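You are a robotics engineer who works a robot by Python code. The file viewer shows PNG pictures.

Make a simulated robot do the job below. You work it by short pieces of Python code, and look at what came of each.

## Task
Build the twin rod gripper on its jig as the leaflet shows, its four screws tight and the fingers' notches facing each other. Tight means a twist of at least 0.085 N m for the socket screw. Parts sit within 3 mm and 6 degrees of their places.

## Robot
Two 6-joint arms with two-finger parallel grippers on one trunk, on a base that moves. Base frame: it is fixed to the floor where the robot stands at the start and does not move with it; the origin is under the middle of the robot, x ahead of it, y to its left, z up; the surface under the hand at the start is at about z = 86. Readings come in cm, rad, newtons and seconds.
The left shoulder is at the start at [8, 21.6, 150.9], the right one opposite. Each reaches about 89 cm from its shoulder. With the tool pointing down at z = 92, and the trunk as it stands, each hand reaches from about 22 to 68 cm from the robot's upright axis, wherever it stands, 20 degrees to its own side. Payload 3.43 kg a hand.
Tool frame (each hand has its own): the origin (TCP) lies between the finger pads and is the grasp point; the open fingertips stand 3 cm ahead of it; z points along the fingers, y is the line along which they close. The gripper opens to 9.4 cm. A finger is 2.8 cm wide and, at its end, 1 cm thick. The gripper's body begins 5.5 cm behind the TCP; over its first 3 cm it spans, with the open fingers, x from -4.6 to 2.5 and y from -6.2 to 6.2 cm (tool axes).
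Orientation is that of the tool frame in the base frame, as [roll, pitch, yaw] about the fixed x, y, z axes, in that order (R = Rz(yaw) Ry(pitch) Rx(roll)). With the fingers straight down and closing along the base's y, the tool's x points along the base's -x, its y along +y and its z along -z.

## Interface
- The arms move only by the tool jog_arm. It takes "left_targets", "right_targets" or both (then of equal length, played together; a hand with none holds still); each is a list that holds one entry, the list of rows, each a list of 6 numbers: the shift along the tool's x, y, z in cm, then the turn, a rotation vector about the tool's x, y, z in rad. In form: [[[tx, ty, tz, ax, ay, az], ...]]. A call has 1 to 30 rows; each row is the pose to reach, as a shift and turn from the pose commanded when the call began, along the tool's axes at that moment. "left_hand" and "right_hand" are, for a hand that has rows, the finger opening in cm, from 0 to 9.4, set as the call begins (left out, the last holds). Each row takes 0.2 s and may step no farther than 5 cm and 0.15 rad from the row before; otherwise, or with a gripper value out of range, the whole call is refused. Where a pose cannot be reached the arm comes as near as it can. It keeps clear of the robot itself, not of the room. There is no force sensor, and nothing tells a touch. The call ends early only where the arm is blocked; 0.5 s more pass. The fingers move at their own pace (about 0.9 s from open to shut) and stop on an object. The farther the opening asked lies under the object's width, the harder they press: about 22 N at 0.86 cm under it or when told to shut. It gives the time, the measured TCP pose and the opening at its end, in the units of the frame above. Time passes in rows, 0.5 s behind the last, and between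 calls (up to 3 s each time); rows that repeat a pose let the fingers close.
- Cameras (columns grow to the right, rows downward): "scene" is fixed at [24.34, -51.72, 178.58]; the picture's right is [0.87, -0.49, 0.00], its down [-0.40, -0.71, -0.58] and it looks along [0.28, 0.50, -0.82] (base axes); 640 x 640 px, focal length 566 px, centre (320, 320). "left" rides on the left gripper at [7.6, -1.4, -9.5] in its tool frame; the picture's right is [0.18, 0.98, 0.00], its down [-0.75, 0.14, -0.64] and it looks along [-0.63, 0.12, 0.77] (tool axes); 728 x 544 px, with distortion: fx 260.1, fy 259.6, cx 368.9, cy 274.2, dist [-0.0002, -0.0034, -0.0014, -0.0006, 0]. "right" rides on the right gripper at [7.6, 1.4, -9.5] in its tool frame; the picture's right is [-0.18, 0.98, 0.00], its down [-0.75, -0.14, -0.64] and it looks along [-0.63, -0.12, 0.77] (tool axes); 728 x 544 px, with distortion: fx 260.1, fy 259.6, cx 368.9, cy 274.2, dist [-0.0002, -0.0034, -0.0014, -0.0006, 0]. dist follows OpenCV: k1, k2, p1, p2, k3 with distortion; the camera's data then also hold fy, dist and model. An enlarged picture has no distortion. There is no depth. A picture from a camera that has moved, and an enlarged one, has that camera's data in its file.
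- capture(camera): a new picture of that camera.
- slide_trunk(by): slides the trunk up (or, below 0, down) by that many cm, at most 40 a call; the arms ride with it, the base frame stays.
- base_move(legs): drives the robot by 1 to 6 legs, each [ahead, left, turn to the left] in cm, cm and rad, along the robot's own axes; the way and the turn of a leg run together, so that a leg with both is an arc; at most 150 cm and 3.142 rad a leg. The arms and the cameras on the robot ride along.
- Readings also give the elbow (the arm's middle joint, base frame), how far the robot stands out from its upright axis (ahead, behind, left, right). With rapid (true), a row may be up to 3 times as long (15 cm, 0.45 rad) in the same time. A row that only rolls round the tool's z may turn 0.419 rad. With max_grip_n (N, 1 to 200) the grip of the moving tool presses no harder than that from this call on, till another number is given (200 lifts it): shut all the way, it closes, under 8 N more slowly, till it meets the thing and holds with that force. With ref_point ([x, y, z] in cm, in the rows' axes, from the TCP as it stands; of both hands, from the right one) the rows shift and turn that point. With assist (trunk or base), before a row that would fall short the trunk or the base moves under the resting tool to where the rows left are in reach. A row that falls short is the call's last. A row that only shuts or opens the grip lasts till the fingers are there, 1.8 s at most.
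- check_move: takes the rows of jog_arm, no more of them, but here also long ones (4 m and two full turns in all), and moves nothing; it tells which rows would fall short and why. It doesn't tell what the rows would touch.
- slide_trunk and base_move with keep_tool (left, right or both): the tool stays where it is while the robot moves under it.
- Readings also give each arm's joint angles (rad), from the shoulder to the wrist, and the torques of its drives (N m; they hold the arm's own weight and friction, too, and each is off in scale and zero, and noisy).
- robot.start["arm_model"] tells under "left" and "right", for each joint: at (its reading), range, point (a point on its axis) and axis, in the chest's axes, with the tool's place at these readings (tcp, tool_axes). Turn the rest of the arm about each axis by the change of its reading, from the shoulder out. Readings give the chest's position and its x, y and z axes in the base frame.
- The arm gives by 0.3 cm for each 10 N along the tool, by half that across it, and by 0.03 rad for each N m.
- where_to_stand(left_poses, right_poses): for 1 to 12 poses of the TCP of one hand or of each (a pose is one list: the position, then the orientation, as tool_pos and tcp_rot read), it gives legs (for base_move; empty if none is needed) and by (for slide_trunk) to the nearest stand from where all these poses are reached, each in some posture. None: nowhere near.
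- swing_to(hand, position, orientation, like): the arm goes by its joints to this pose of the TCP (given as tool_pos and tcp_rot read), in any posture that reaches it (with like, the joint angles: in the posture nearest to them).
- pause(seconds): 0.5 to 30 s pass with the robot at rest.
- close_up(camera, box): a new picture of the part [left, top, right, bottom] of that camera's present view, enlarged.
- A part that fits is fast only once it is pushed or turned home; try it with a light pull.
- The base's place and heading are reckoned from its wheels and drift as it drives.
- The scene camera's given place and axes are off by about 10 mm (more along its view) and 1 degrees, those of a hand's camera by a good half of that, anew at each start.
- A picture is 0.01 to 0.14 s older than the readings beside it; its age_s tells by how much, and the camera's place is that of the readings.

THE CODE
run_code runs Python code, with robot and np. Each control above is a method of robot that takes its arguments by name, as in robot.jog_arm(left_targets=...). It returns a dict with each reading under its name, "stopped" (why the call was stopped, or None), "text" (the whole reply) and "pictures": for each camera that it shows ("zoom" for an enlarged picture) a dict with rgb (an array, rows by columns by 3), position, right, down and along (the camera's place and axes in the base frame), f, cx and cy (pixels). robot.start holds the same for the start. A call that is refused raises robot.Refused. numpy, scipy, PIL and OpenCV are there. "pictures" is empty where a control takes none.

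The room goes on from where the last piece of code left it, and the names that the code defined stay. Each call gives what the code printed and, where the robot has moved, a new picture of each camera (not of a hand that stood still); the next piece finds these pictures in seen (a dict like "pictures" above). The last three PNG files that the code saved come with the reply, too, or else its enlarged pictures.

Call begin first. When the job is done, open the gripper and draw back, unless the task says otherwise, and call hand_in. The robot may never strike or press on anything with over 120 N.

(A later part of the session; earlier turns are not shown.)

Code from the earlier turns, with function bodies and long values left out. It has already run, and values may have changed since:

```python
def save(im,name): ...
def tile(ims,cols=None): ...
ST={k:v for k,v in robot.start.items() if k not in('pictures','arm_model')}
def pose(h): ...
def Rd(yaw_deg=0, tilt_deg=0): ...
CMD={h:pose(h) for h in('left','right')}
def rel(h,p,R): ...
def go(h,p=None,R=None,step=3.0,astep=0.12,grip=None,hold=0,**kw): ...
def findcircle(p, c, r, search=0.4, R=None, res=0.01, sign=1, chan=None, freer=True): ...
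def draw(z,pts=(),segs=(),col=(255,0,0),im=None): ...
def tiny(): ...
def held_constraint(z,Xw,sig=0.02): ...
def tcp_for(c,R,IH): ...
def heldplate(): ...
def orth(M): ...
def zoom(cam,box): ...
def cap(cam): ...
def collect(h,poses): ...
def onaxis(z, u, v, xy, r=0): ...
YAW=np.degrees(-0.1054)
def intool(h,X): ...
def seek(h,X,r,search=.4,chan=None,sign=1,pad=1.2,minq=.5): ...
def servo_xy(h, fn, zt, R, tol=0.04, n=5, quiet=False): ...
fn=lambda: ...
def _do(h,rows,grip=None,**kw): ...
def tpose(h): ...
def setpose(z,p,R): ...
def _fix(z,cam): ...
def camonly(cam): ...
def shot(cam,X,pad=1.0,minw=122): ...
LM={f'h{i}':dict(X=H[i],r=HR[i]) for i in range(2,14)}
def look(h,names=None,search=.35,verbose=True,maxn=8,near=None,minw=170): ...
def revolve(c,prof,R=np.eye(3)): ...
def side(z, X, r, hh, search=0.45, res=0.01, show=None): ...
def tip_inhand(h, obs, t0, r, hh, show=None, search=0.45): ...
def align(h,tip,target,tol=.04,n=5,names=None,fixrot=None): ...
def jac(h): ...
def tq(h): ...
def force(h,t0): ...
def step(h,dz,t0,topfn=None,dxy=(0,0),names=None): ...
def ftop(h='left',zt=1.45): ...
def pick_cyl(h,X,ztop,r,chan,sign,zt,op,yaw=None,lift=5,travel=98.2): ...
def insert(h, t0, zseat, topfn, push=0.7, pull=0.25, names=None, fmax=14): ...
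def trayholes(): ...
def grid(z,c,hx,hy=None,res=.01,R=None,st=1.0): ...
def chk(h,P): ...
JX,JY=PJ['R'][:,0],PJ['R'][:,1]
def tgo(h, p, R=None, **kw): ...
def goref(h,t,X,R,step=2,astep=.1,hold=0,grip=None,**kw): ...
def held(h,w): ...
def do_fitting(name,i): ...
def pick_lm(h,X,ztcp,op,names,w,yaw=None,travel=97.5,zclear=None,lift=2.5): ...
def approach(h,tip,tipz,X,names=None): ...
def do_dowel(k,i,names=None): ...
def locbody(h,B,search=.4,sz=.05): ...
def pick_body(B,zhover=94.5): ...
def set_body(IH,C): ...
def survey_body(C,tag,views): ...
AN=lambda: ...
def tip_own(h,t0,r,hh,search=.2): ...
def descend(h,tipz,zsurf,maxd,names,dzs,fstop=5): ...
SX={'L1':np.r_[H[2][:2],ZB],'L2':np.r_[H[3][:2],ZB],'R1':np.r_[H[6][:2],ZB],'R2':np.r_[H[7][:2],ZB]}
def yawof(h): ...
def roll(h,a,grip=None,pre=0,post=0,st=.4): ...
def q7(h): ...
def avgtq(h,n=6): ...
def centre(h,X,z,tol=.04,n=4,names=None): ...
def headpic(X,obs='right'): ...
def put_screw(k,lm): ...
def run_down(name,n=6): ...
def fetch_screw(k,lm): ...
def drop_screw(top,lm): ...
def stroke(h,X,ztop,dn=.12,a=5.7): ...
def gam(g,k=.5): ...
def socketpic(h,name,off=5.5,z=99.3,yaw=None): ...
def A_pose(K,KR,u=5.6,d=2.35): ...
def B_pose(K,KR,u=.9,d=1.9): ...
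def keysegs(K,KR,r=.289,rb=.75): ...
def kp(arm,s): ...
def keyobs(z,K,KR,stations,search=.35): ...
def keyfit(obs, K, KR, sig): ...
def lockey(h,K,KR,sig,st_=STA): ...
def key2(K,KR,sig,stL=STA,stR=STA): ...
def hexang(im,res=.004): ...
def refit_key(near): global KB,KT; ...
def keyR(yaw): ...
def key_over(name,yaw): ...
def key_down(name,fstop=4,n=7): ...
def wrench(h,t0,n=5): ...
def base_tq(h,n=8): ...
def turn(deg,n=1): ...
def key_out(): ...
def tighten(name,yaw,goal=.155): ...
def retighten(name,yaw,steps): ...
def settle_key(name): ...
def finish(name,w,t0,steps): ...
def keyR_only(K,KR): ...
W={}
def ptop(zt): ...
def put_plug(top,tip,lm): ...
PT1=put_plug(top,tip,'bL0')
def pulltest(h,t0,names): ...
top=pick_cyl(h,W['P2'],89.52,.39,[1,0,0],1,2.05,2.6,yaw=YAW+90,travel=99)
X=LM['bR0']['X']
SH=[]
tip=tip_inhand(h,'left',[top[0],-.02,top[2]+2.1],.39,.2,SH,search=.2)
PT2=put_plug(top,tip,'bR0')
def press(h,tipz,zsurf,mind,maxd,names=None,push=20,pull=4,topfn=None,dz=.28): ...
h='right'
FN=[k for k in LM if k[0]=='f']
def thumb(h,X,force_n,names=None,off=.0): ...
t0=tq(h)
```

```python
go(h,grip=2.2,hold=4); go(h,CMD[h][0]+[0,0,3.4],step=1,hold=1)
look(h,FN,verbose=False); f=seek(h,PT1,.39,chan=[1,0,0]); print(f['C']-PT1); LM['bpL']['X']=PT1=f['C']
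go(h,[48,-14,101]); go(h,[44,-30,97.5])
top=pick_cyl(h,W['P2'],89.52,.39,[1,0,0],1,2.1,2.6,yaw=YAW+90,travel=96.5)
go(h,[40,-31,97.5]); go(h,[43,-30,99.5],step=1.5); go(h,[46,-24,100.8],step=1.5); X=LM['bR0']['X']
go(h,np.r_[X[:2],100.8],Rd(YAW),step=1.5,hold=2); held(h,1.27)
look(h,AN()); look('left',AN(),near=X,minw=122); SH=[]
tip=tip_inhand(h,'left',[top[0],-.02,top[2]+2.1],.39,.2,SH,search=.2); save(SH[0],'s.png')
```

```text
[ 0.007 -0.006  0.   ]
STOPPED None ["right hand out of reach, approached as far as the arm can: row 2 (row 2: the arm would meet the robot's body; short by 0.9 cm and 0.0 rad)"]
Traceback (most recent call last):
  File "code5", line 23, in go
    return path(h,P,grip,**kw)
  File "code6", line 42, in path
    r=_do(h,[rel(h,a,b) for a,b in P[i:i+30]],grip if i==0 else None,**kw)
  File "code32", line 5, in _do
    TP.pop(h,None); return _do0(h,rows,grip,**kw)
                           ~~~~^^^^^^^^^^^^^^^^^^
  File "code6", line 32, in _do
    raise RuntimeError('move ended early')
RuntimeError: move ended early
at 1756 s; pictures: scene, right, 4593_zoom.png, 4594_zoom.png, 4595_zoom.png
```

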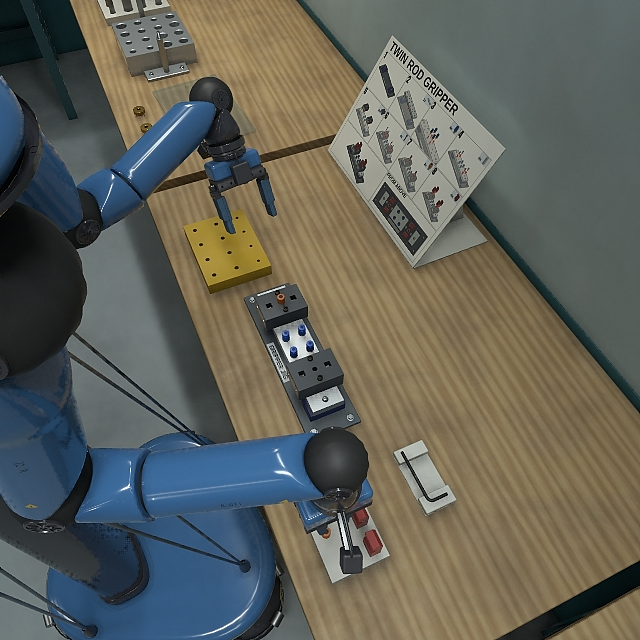

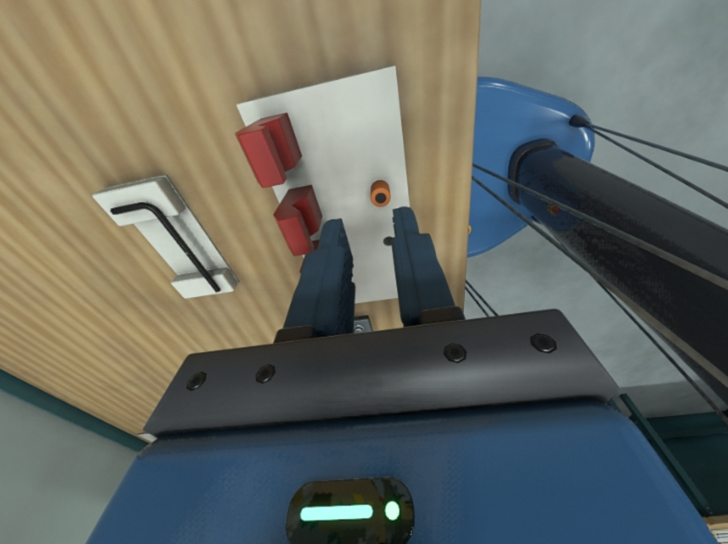

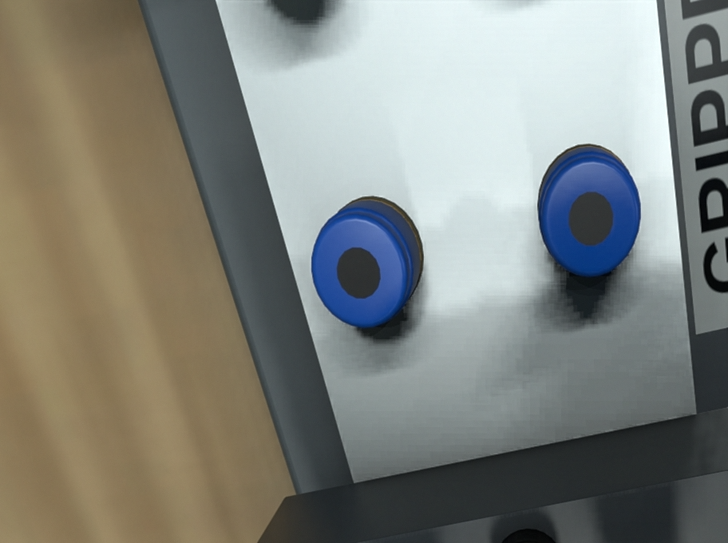

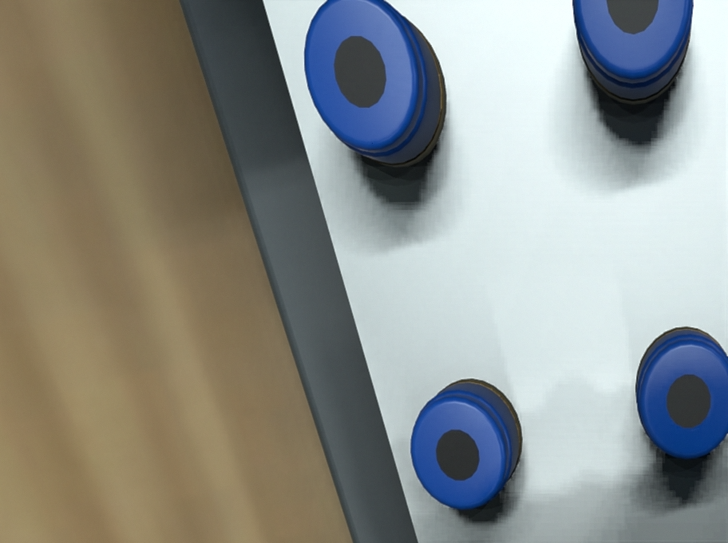

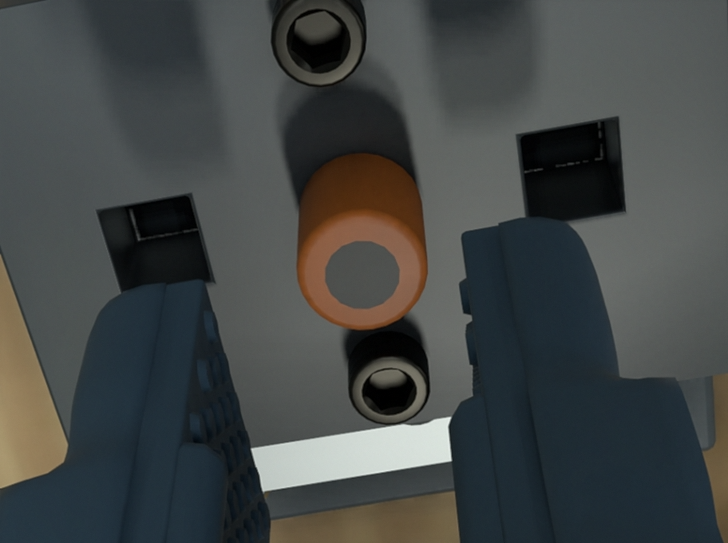

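```python
a=robot.capture(camera='scene'); b=robot.capture(camera='right')
from PIL import Image
Image.fromarray(a['pictures']['scene']['rgb']).save('s.png'); Image.fromarray(b['pictures']['right']['rgb']).save('r.png')
print(b['text'][:1500])
```

```text
taken
at 1756 s; pictures: s.png, r.png
```

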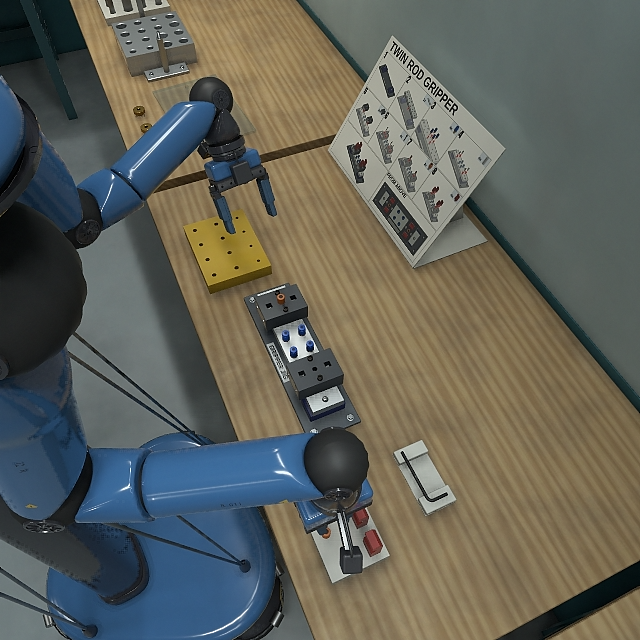

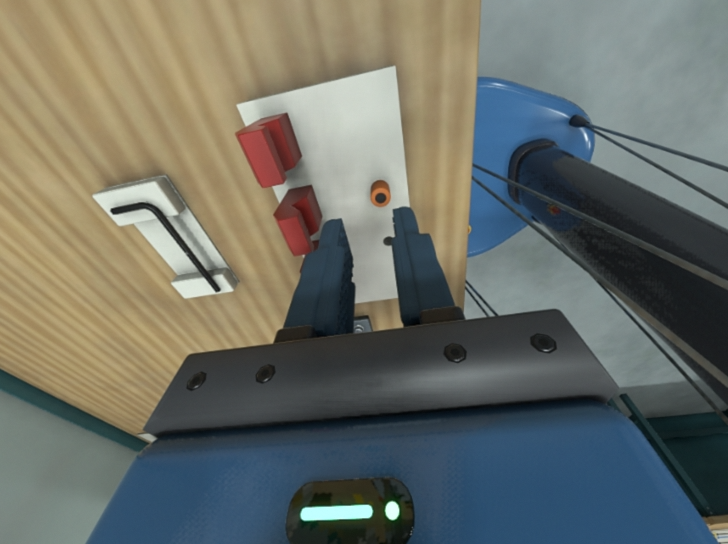

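```python
X=W['P2']
print(pose('right'), ST['right_joint angles'])
print([ (k,ST[k]) for k in ST if 'elbow' in k or 'chest' in k or 'trunk' in k or 'stand' in k])
for yaw,tilt in [(84,0),(84,5),(84,-5),(70,0),(100,0),(-6,0),(40,0),(130,0)]:
    for z in (97.5,94,91.2):
        print(yaw,tilt,z,end=' '); chk('right',[(np.r_[X[:2],z],Rd(yaw,tilt))])
```

```text
t', [49.0, 37.4, 40.5, 42.0]), ('chest position', [11.31, -0.06, 150.6]), ('chest axes', [[1.0, 0.0006, 0.0001], [-0.0006, 1.0, -0.0001], [-0.0001, 0.0001, 1.0]])]
84 0 97.5 ["right hand would fall short: row 1 (row 1: the arm would meet the robot's body; short by 1.2 cm and 0.0 rad; no clear posture reaches the last pose from here; it does with the base 0.0 cm ahead and 10.0 to the left; it does with the tool turned by [-0.262, 0.035, 0.0] rad about the base axes; with assist the robot looks for a place from which the rows are in reach)"]
84 0 94 ["right hand would fall short: row 1 (row 1: the arm would meet the robot's body; short by 2.8 cm and 0.0 rad; the last pose is in reach with the trunk moved by -10.0 cm; with assist the robot looks for a place from which the rows are in reach)"]
84 0 91.2 ["right hand would fall short: row 1 (row 1: the arm would meet the robot's body; short by 5.6 cm and 0.0 rad; no clear posture reaches the last pose from here; it does with the base 0.0 cm ahead and 10.0 to the left; it does with the tool turned by [-0.262, 0.035, 0.0] rad about the base axes; with assist the robot looks for a place from which the rows are in reach)"]
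84 5 97.5 ["right hand would fall short: row 1 (row 1: the arm would meet the robot's body; short by 1.2 cm and 0.087 rad; no clear posture reaches the last pose from here; it does with the base 0.0 cm ahead and 10.0 to the left; it does with the tool turned by [-0.262, 0.035, 0.0] rad about the base axes; with assist the robot looks for a place from which the rows are in reach)"]
84 5 94 ["right hand would fall short: row 1 (row 1: the arm would meet the robot's body; short by 2.8 cm and 0.087 rad; no clear posture reaches the last pose from here; it does with the base 0.0 cm ahead and 10.0 to the left; it does with the tool turned by [-0.262, 0.035, 0.0] rad about the base axes; with assist the robot looks for a place from which the rows are in reach)"]
84 5 91.2 ["right hand would fall short: row 1 (row 1: the arm would meet the robot's body; short by 5.6 cm and 0.105 rad; no clear posture reaches the last pose from here; it does with the base 0.0 cm ahead and 10.0 to the left; it does with the tool turned by [-0.262, 0.035, 0.0] rad about the base axes; with assist the robot looks for a place from which the rows are in reach)"]
84 -5 97.5 ['every row is in reach']
84 -5 94 ["right hand would fall short: row 1 (row 1: the arm would meet the robot's body; short by 2.8 cm and 0.087 rad; another posture of the arm reaches the last pose; with assist the robot looks for a place from which the rows are in reach)"]
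84 -5 91.2 ["right hand would fall short: row 1 (row 1: the arm would meet the robot's body; short by 5.6 cm and 0.105 rad; another posture of the arm reaches the last pose; with assist the robot looks for a place from which the rows are in reach)"]
70 0 97.5 ["right hand would fall short: row 1 (row 1: the arm would meet the robot's body; short by 1.2 cm and 0.244 rad; no clear posture reaches the last pose from here; it does with the base 0.0 cm ahead and 10.0 to the left; it does with the tool turned by [-0.244, -0.105, 0.0] rad about the base axes; with assist the robot looks for a place from which the rows are in reach)"]
70 0 94 ["right hand would fall short: row 1 (row 1: the arm would meet the robot's body; short by 2.8 cm and 0.244 rad; the last pose is in reach with the trunk moved by -10.0 cm; with assist the robot looks for a place from which the rows are in reach)"]
70 0 91.2 ["right hand would fall short: row 1 (row 1: the arm would meet the robot's body; short by 5.6 cm and 0.244 rad; no clear posture reaches the last pose from here; it does with the base 0.0 cm ahead and 10.0 to the left; it does with the tool turned by [-0.244, -0.105, 0.0] rad about the base axes; with assist the robot looks for a place from which the rows are in reach)"]
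100 0 97.5 ["right hand would fall short: row 1 (row 1: the arm would meet the robot's body; short by 1.2 cm and 0.279 rad; no clear posture reaches the last pose from here; it does with the base 0.0 cm ahead and 10.0 to the left; it does with the tool turned by [-0.262, -0.052, 0.0] rad about the base axes; with assist the robot looks for a place from which the rows are in reach)"]
100 0 94 ["right hand would fall short: row 1 (row 1: the arm would meet the robot's body; short by 2.8 cm and 0.279 rad; the last pose is in reach with the trunk moved by -10.0 cm; with assist the robot looks for a place from which the rows are in reach)"]
100 0 91.2 ["right hand would fall short: row 1 (row 1: the arm would meet the robot's body; short by 5.6 cm and 0.279 rad; no clear posture reaches the last pose from here; it does with the base 0.0 cm ahead and 10.0 to the left; it does with the tool turned by [-0.262, -0.052, 0.0] rad about the base axes; with assist the robot looks for a place from which the rows are in reach)"]
-6 0 97.5 ["right hand would fall short: row 1 (row 1: the arm would meet the robot's body; short by 1.2 cm and 1.571 rad; no clear posture reaches the last pose from here; it does with the base 0.0 cm ahead and 10.0 to the left; it does with the tool turned by [-0.262, 0.035, 0.0] rad about the base axes; with assist the robot looks for a place from which the rows are in reach)"]
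-6 0 94 ["right hand would fall short: row 1 (row 1: the arm would meet the robot's body; short by 2.8 cm and 1.571 rad; the last pose is in reach with the trunk moved by -10.0 cm; with assist the robot looks for a place from which the rows are in reach)"]
-6 0 91.2 ["right hand would fall short: row 1 (row 1: the arm would meet the robot's body; short by 5.6 cm and 1.571 rad; no clear posture reaches the last pose from here; it does with the base 0.0 cm ahead and 10.0 to the left; it does with the tool turned by [-0.262, 0.035, 0.0] rad about the base axes; with assist the robot looks for a place from which the rows are in reach)"]
40 0 97.5 ["right hand would fall short: row 1 (row 1: the arm would meet the robot's body; short by 1.2 cm and 0.768 rad; no clear posture reaches the last pose from here; it does with the base 0.0 cm ahead and 10.0 to the left; it does with the tool turned by [-0.262, 0.017, 0.0] rad about the base axes; with assist the robot looks for a place from which the rows are in reach)"]
40 0 94 ["right hand would fall short: row 1 (row 1: the arm would meet the robot's body; short by 2.8 cm and 0.768 rad; the last pose is in reach with the trunk moved by -10.0 cm; with assist the robot looks for a place from which the rows are in reach)"]
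40 0 91.2 ["right hand would fall short: row 1 (row 1: the arm would meet the robot's body; short by 5.6 cm and 0.768 rad; no clear posture reaches the last pose from here; it does with the base 0.0 cm ahead and 10.0 to the left; it does with the tool turned by [-0.262, 0.017, 0.0] rad about the base axes; with assist the robot looks for a place from which the rows are in reach)"]
130 0 97.5 ["right hand would fall short: row 1 (row 1: the arm would meet the robot's body; short by 1.2 cm and 0.82 rad; no clear posture reaches the last pose from here; it does with the base -7.1 cm ahead and 7.1 to the left; it does with the tool turned by [-0.262, 0.017, 0.0] rad about the base axes; with assist the robot looks for a place from which the rows are in reach)"]
130 0 94 ["right hand would fall short: row 1 (row 1: the arm would meet the robot's body; short by 2.8 cm and 0.82 rad; the last pose is in reach with the trunk moved by -10.0 cm; with assist the robot looks for a place from which the rows are in reach)"]
130 0 91.2 ["right hand would fall short: row 1 (row 1: the arm would meet the robot's body; short by 5.6 cm and 0.82 rad; no clear posture reaches the last pose from here; it does with the base -7.1 cm ahead and 7.1 to the left; it does with the tool turned by [-0.262, 0.017, 0.0] rad about the base axes; with assist the robot looks for a place from which the rows are in reach)"]
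at 1756 s; pictures: scene
```

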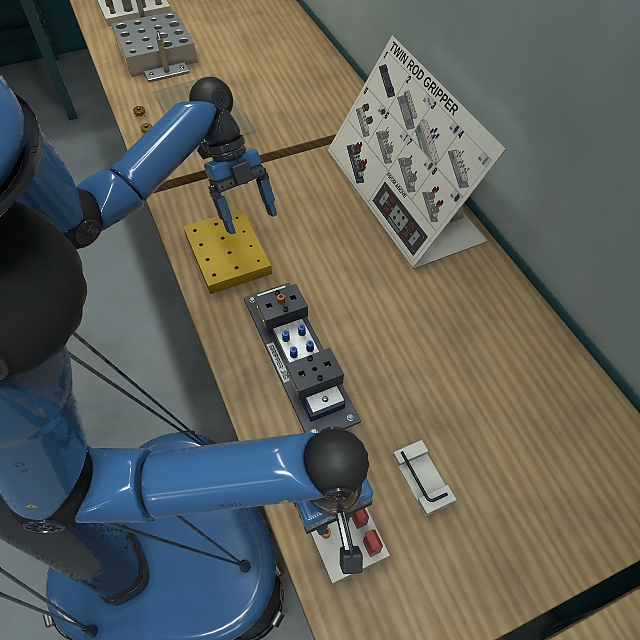

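```python
def ck(h,P):
    r=robot.check_move(**{h+'_targets':[[list(map(float,rel(h,a,b))) for a,b in P]]}); t=[x for x in r['text'].split('\n') if x][0]
    return 'ok' if 'every row' in t else t[28:130]
print(pose('right')[0], ST['right_joint angles'], ST.get('right_elbow'))
X=W['P2']
for tilt in (-5,-8,-10,-12):
    print(tilt, ck('right',[(np.r_[X[:2],z],Rd(84,tilt)) for z in (98.5,96,94,92.5,91)]))
G=[np.array([44,-31,93.0])+0.76*JX+k*JY for k in (7.53,3.04,-1.45,-5.93)]
for g in G:
    print(np.round(g,2), ck('right',[(np.array([42,-27,99.]),Rd(84,0))]+[(np.r_[g[:2],z],Rd(YAW,0)) for z in (100,97,94.6,101.5)]))
tiny()
```

```text
[ 39.81 -31.78  96.71] [0.463, -0.353, 0.0, 2.1, 0.002, -1.745, -1.923] [11.08, -17.26, 115.38]
-5 ok
-8 ok
-10 ok
-12 ok
[ 45.55 -23.59  93.  ] ok
[ 45.08 -28.06  93.  ] ok
[ 44.6  -32.52  93.  ] ok
[ 44.13 -36.98  93.  ] ok
at 1756 s; pictures: scene, t.png
```

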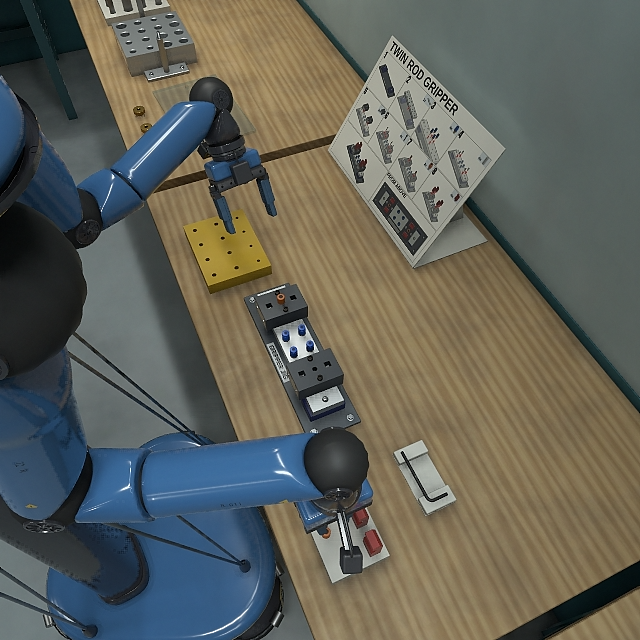

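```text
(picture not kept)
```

```python
h='right'; X=W['P2']; RT=Rd(YAW+90,-5); ztop=X[2]
go(h,np.r_[40.3,-31,98.0],RT,step=1,grip=2.6)
go(h,np.r_[X[:2],97.5],step=1); go(h,np.r_[X[:2],ztop+3.9],step=1.5,hold=2)
fn=lambda: seek(h,X,.39,chan=[1,0,0],minq=.4)['C']
print(fn())
print(pose(h))
```

```text
[ 39.144 -31.901  89.516]
(array([ 38.99, -31.82,  93.47]), array([[-0.106, -0.994, -0.011],
       [-0.99 ,  0.106, -0.09 ],
       [ 0.091,  0.002, -0.996]]))
at 1759 s; pictures: scene, right, 4640_zoom.png
```

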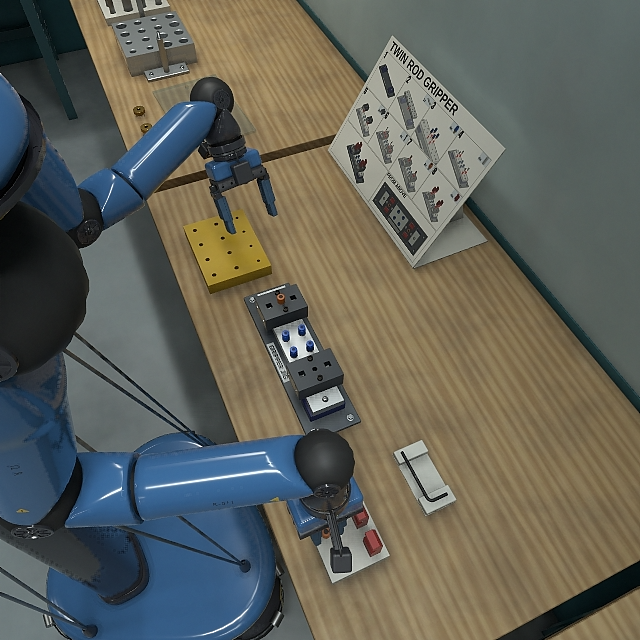

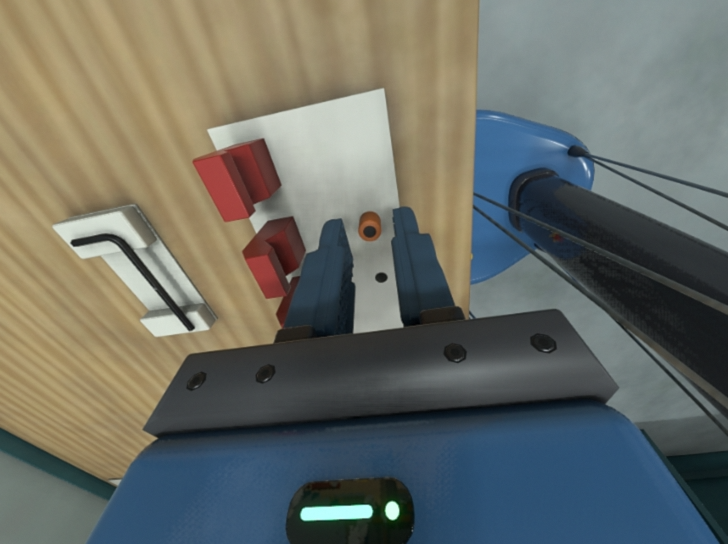

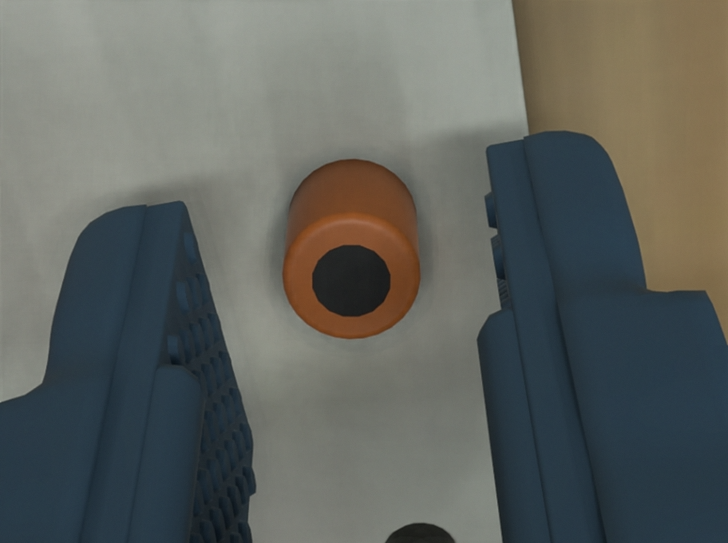

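```python
fn=lambda: seek(h,X,.39,chan=[1,0,0],minq=.4)['C']+[0.02,0.2,0]
servo_xy(h,fn,None,None,tol=.1,n=2)
go(h,np.r_[CMD[h][0][:2],ztop+1.8],step=1,hold=2)
e=servo_xy(h,fn,None,None,tol=.05,n=3); print('z',pose(h)[0][2])
go(h,grip=0,hold=5); print('grip',ST[h+'_grip_width']); held(h,1.27)
p,R=pose(h); C=seek(h,X,.39,chan=[1,0,0],minq=.4)['C']; top2=R.T@(C-p); dn2=R.T@np.array([0,0,-1.]); print('top in tool',top2,dn2)
go(h,CMD[h][0]+[0,0,1.5],step=.6); go(h,np.r_[CMD[h][0][:2],98],step=1.5,hold=1); held(h,1.27)
p,R=pose(h); f=seek(h,p+R@top2,.39,chan=[1,0,0],minq=.4); print('top in tool',R.T@(f['C']-p))
```

```text
xy err [0.174 0.119] z 93.47
   xy err [0.096 0.018] z 93.4
   xy err [0.008 0.042] z 91.46
z 91.46
grip 1.24
top in tool [-0.007 -0.03   1.931] [-0.091 -0.002  0.996]
top in tool [-0.004 -0.028  1.931]
at 1765 s; pictures: scene, right, 4646_zoom.png, 4648_zoom.png, 4651_zoom.png
```

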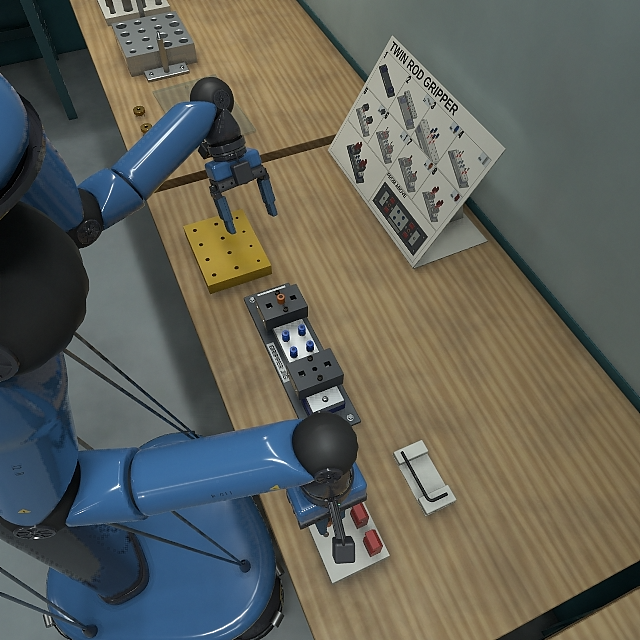

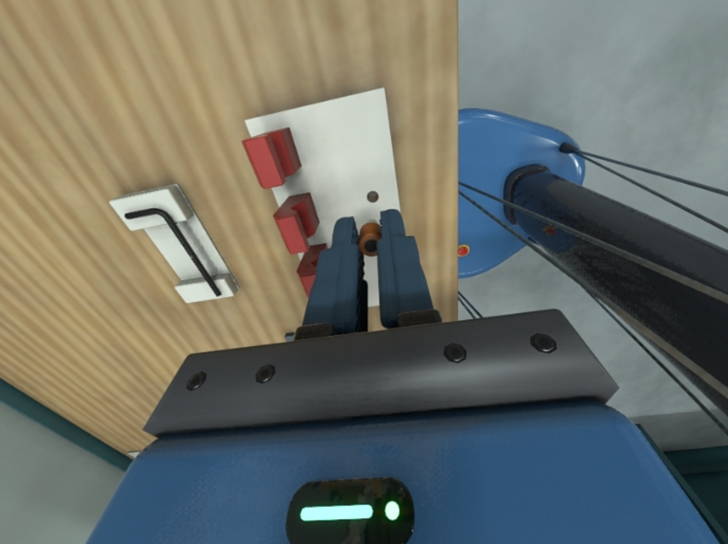

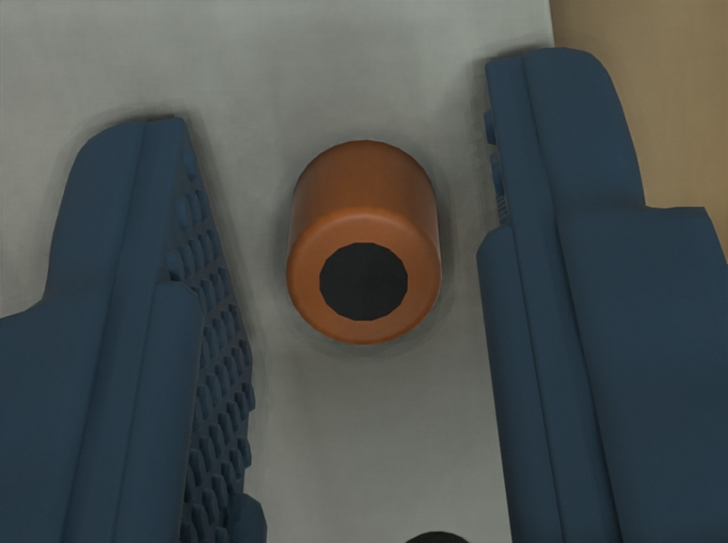

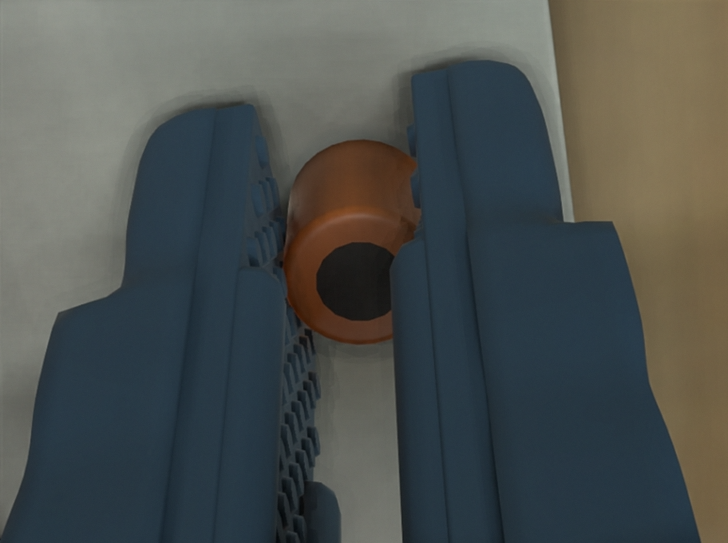

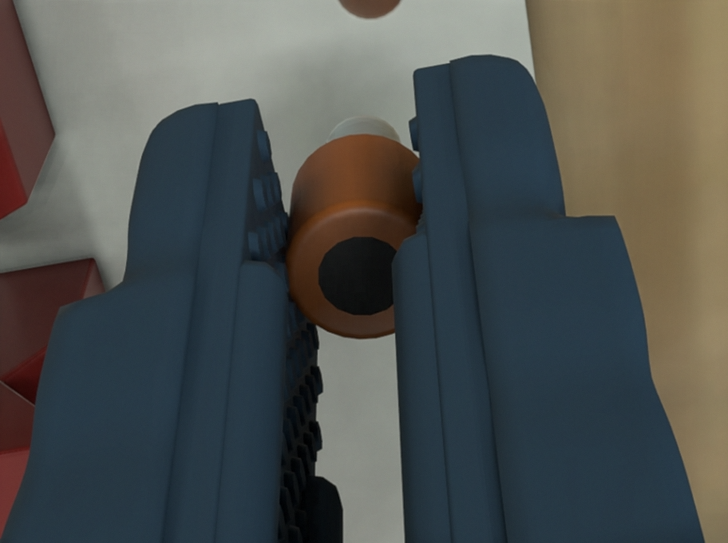

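```python
go(h,[41,-28,100.2],step=1.5); go(h,[47,-15,100.6],step=2); go(h,[51,-1,100.6],Rd(YAW,-5),step=2,hold=2); held(h,1.27)
look(h,AN())
try: look('left')
except RuntimeError as e: print(e)
SH=[]
tip0=top2+2.7*dn2; print(tip0)
tb=tip_inhand(h,'left',top2+2.2*dn2,.4,.3,SH)
save(tile(SH),'o.png')
```

```text
look right: n=4 max=1.0 d=[-0.142  0.154  0.016] [-0.001  0.     0.004] tcp=[ 50.838  -0.726 100.486]
  look left: n=3 max=0.6 d=[ 0.033 -0.132  0.079] [-0.  0.  0.] tcp=[ 54.743  25.018 101.039]
[-0.252 -0.034  4.62 ]
  side: off 0.026 r 0.395 s 5.5 tip in tool [-0.233 -0.033  4.122]
at 1771 s; pictures: scene, right, o.png
```

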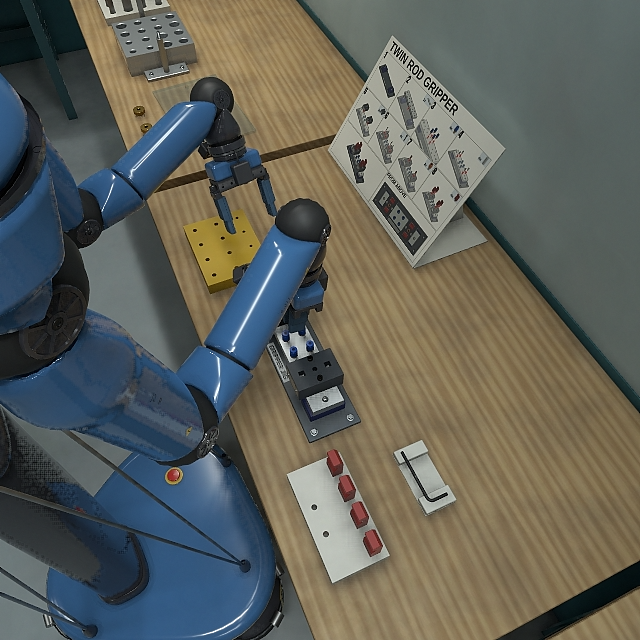

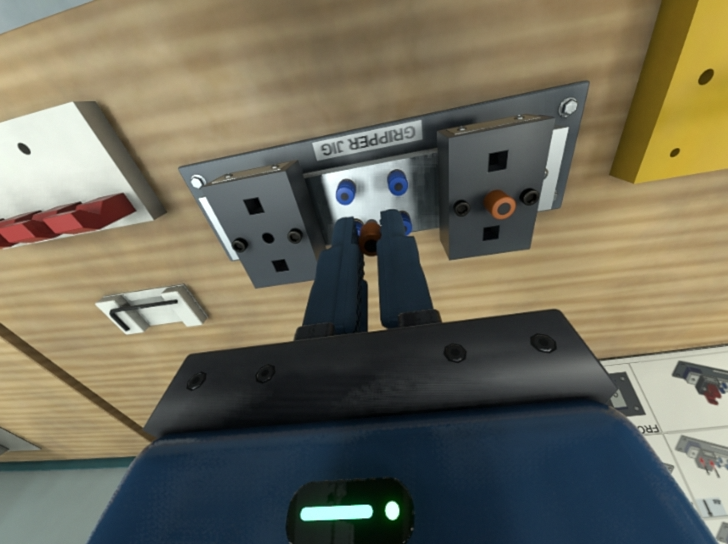

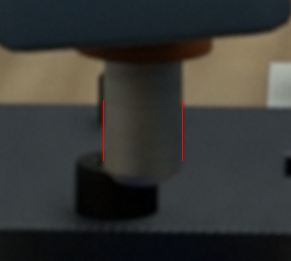

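```python
tip2=tb+0.5*dn2; X=LM['bR0']['X'].copy(); BR0=X.copy(); tipz=-(RT@tip2)[2]; print(tip2,tipz)
go(h,np.r_[X[:2],100.5],RT,step=1.5,hold=2); held(h,1.27)
look(h,AN()); tgo(h,R=RT,p=tpose(h)[0],hold=1)
approach(h,tip2,tipz,X,AN()); held(h,1.27); LMbR0=LM.pop('bR0')
d=press(h,tipz,X[2],.9,1.6,names=AN(),push=16,pull=4,topfn=lambda:ptop(top2[2]))
tiny()
```

```text
[-0.278 -0.034  4.62 ] 4.626736068034909
  look right: n=2 max=1.6 d=[0.066 0.076 0.043] [0.    0.    0.002] tcp=[ 50.216  -8.224 100.423]
   align err [0.026 0.093] tip z 94.867 n 1
   align err [ 0.05  -0.057] tip z 94.797 n 1
   align err [ 0.019 -0.018] tip z 94.311 n 1
   cmd z 98.66 true [50.235 -8.365 98.669] F [-0.3 -0.1  1. ] top [-0.01  -0.028  1.93 ]
   cmd z 98.38 true [50.292 -8.353 98.42 ] F [ 0.5  0.2 -0.4] top [-0.01  -0.028  1.93 ]
   cmd z 98.10 true [50.25  -8.29  98.123] F [ 1.8 -0.5  1.4] top [-0.01  -0.028  1.931]
Traceback (most recent call last):
  File "code107", line 5, in <module>
    d=press(h,tipz,X[2],.9,1.6,names=AN(),push=16,pull=4,topfn=lambda:ptop(top2[2]))
  File "code98", line 5, in press
    p,R=step(h,-dz,t0,topfn,names=names); F=force(h,t0)[2]; d=zsurf-(p[2]-tipz)
        ~~~~^^^^^^^^^^^^^^^^^^^^^^^^^^^^
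  File "code34", line 12, in step
    go(h,CMD[h][0]+[dxy[0],dxy[1],dz],step=.15,hold=2); p,R=look(h,names,verbose=False)
                                                            ~~~~^^^^^^^^^^^^^^^^^^^^^^^
  File "code32", line 42, in look
    if len(ob)<1: raise RuntimeError('no landmarks')
                  ^^^^^^^^^^^^^^^^^^^^^^^^^^^^^^^^^^
RuntimeError: no landmarks
at 1781 s; pictures: scene, right, 4686_zoom.png, 4687_zoom.png, 4689_zoom.png
```

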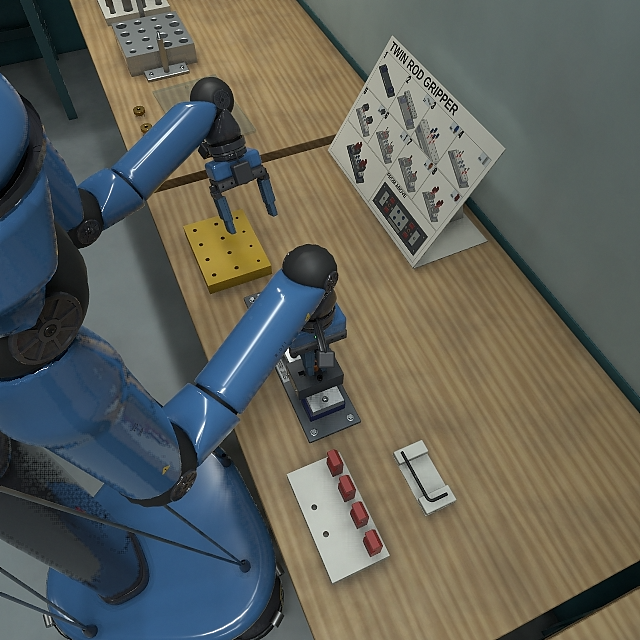

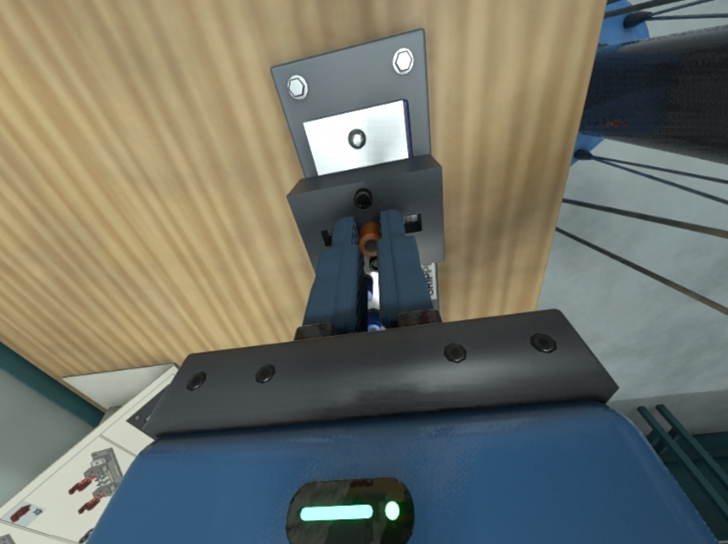

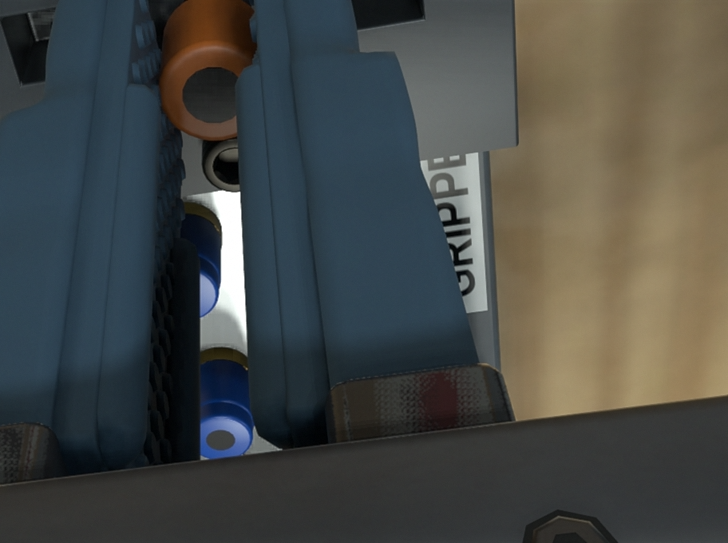

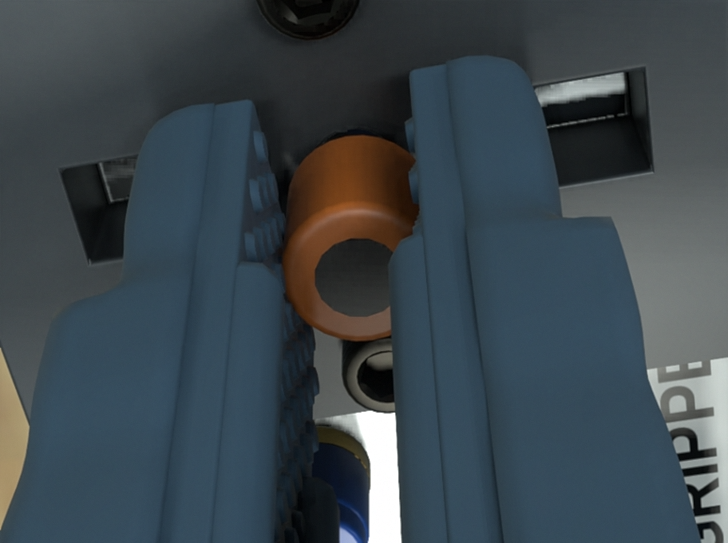

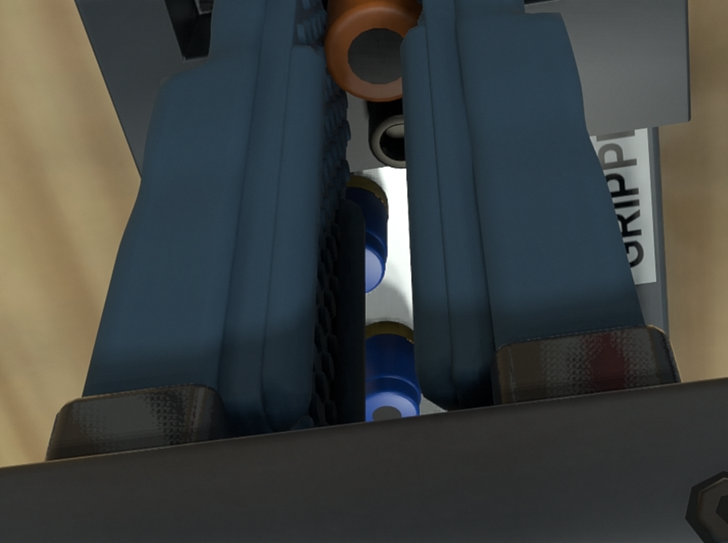

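```python
print(pose(h), CMD[h][0], SX)
p,R=pose(h); Xs=BR0-2.2*JY+[0,0,.55]
z=shot(h,Xs,2.0); 
for r in (.36,.4,.44):
    f=findcircle(z,Xs,r,.5); print(r,{k:(np.round(v,3) if k!='z' else 0) for k,v in f.items() if k in('C','r','q','inl')} if f else None)
save(draw(z,[Xs]),'o.png')
```

```text
(array([50.51, -8.45, 97.81]), array([[-0.109, -0.994, -0.007],
       [-0.991,  0.109, -0.082],
       [ 0.082, -0.002, -0.997]])) [50.484 -8.485 97.823] {'L1': array([52.263,  9.15 , 93.98 ]), 'L2': array([51.821,  4.973, 93.98 ]), 'R1': array([50.622, -6.364, 93.98 ]), 'R2': array([ 50.18 , -10.541,  93.98 ])}
0.36 {'C': array([ 50.323, -10.713,  94.525]), 'r': np.float64(0.334), 'q': np.float64(0.312), 'inl': np.float64(0.431)}
0.4 {'C': array([ 50.371, -10.587,  94.525]), 'r': np.float64(0.434), 'q': np.float64(0.522), 'inl': np.float64(0.431)}
0.44 {'C': array([ 50.392, -10.609,  94.525]), 'r': np.float64(0.451), 'q': np.float64(0.524), 'inl': np.float64(0.458)}
at 1781 s; pictures: o.png
```

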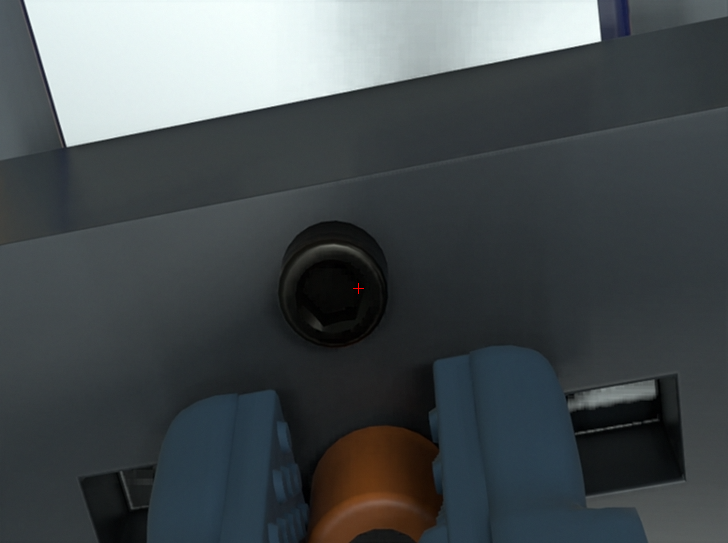

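```python
def rstep(dz,t0,hh='right'):
    go(hh,CMD[hh][0]+[0,0,dz],step=.15,hold=2); F=force(hh,t0); p=pose(hh)[0]
    print(f'   cmd z {CMD[hh][0][2]:.2f} read {p} F {np.round(F,1)}'); return p,F
t0=tq(h)
for i in range(8):
    p,F=rstep(-.2,t0)
    if F[2]>12: break
print('depth',BR0[2]-(p[2]-tipz))
go(h,CMD[h][0]+[0,0,.035*F[2]],step=.3,hold=2); print(force(h,t0),pose(h)[0])
z=shot(h,BR0+[0,0,1],2.5); save(z['rgb'],'o.png')
```

```text
cmd z 97.62 read [50.3  -8.49 97.56] F [-0.3 -0.2  0.4]
   cmd z 97.42 read [50.35 -8.36 97.38] F [ 0.  -0.5  0.4]
   cmd z 97.22 read [50.35 -8.36 97.38] F [-1.  -1.2  5.9]
   cmd z 97.02 read [50.35 -8.36 97.38] F [-0.4 -0.5  8.6]
   cmd z 96.82 read [50.35 -8.35 97.37] F [-0.8 -2.2 13.8]
depth 1.2324456634553513
[ 1.787 -0.241  3.227] [50.34 -8.36 97.37]
at 1787 s; pictures: scene, right, o.png
```

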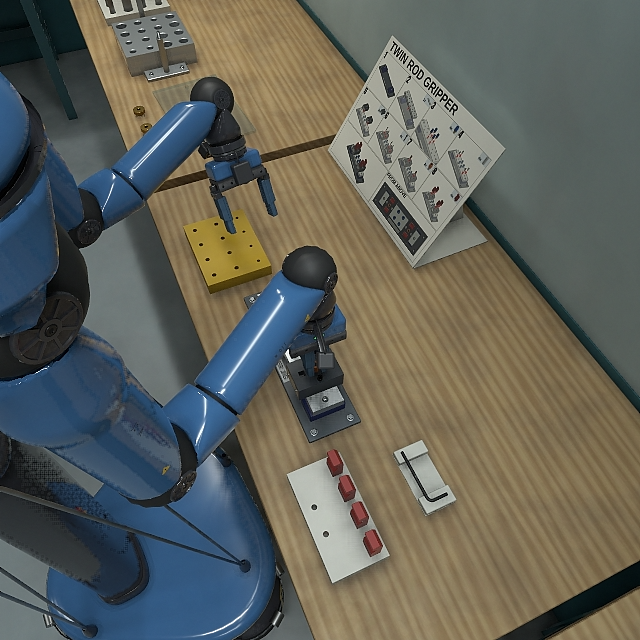

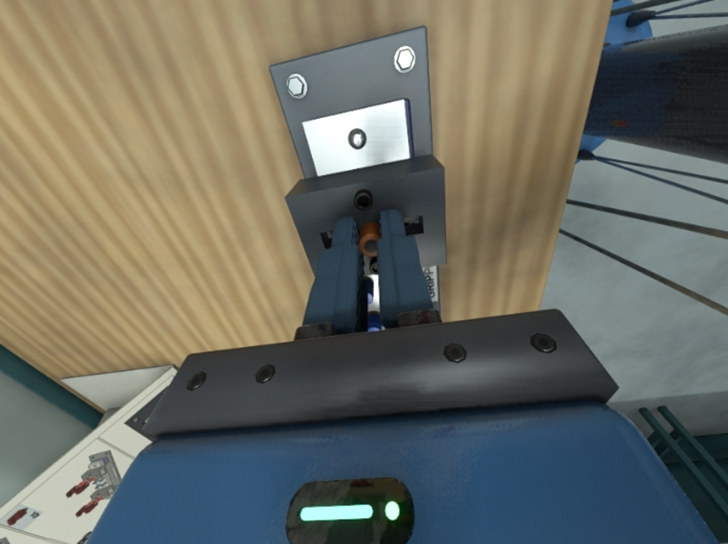

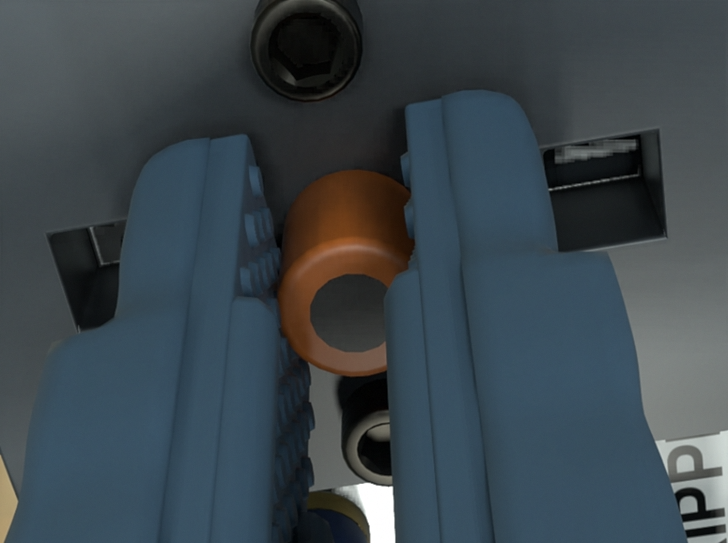

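```python
def rpull(t0,hh='right',lim=-4.5):
    z0=pose(hh)[0][2]; zc=CMD[hh][0][2]
    for i in range(7):
        go(hh,CMD[hh][0]+[0,0,.1],hold=2); F=force(hh,t0)[2]; dz=pose(hh)[0][2]-z0
        if F<lim or dz>.2: break
    ok=dz<.12 and F<-4; print('  pull F',round(F,1),'rise',round(dz,3),'FAST' if ok else 'LOOSE?')
    go(hh,np.r_[CMD[hh][0][:2],zc],hold=2); return ok
rpull(t0); tiny()
```

```text
pull F 0.0 rise 0.29 LOOSE?
at 1790 s; pictures: scene, t.png
```

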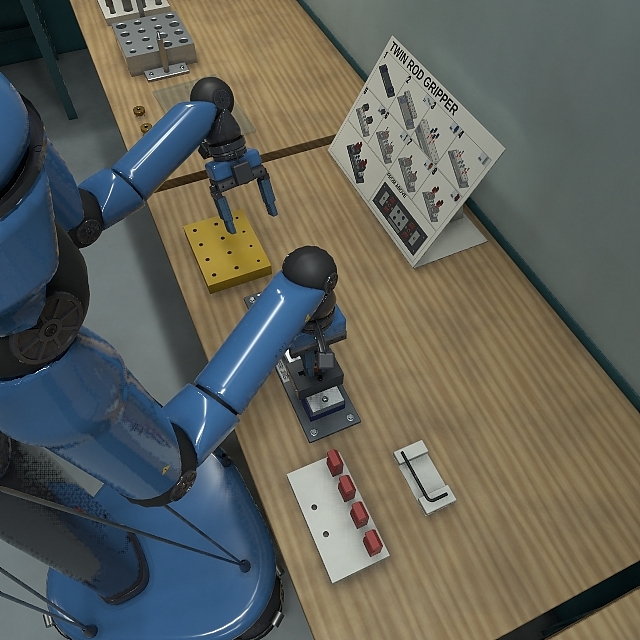

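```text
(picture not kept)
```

```python
p,F=rstep(-.15,t0)
go(h,grip=2.2,hold=4); go(h,CMD[h][0]+[0,0,3],step=1,hold=1)
go(h,R=Rd(YAW+90),hold=2)
look(h,AN()); f=seek(h,BR0+[0,0,1.52],.39,chan=[1,0,0]); PT2=f['C']; print('top',PT2-BR0)
cxy=CMD[h][0][:2]+(PT2-tpose(h)[0])[:2]; print(cxy, CMD[h][0], pose(h)[0])
def rthumb(X,cxy,fn,dz=.12):
    go(h,np.r_[cxy,X[2]+4.0],step=1); go(h,grip=0,hold=5); go(h,np.r_[cxy,X[2]+3.3],step=.5,hold=2); t0=tq(h); Fm=0
    for i in range(30):
        d=.25 if Fm<fn-12 else dz
        go(h,CMD[h][0]+[0,0,-d],step=.15,hold=2); Fm=force(h,t0)[2]
        if Fm>fn-1.5: break
        if pose(h)[0][2]<X[2]+2.6: print('slid'); break
    Fs=[force(h,t0)[2]]
    for k in range(2): go(h,hold=1); Fs.append(force(h,t0)[2])
    print('  thumb F',np.round(Fs,1),'cmd z',round(CMD[h][0][2],2),'read z',pose(h)[0][2])
    go(h,np.r_[cxy,X[2]+4.0],step=.7)
def regrip_pull(X,cxy,op,zt,w):
    go(h,grip=op,hold=4); go(h,np.r_[cxy,X[2]+zt],step=.8,hold=2); t0=tq(h); go(h,grip=0,hold=6); held(h,w)
    ok=rpull(t0); go(h,grip=op,hold=4); go(h,np.r_[cxy,X[2]+4.0],step=1); return ok
rthumb(PT2,cxy,21); ok=regrip_pull(PT2,cxy,2.2,1.95,1.27); tiny()
```

```text
cmd z 97.16 read [50.34 -8.37 97.51] F [-0.2 -1.3  5.7]
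  look right: n=2 max=0.8 d=[-0.072  0.094  0.003] [-0.     0.     0.001] tcp=[ 50.298  -8.406 100.203]
top [-0.037 -0.019  1.52 ]
[50.519 -8.55 ] [ 50.484  -8.485 100.155] [ 50.37  -8.5  100.2 ]
  thumb F [19.9 19.7 19.7] cmd z 97.57 read z 98.49
  pull F -5.2 rise 0.0 FAST
at 1815 s; pictures: scene, right, t.png
```

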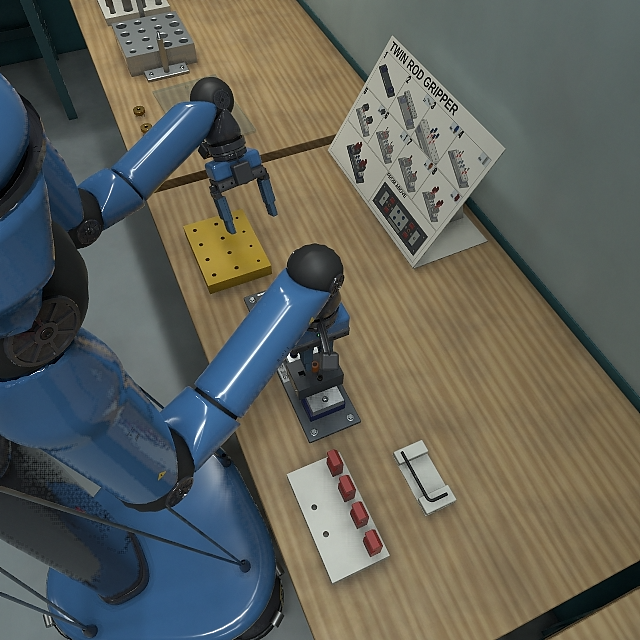

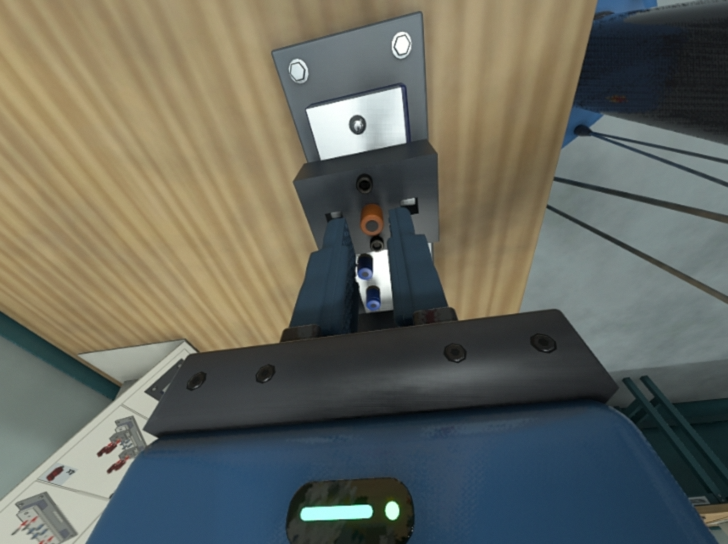

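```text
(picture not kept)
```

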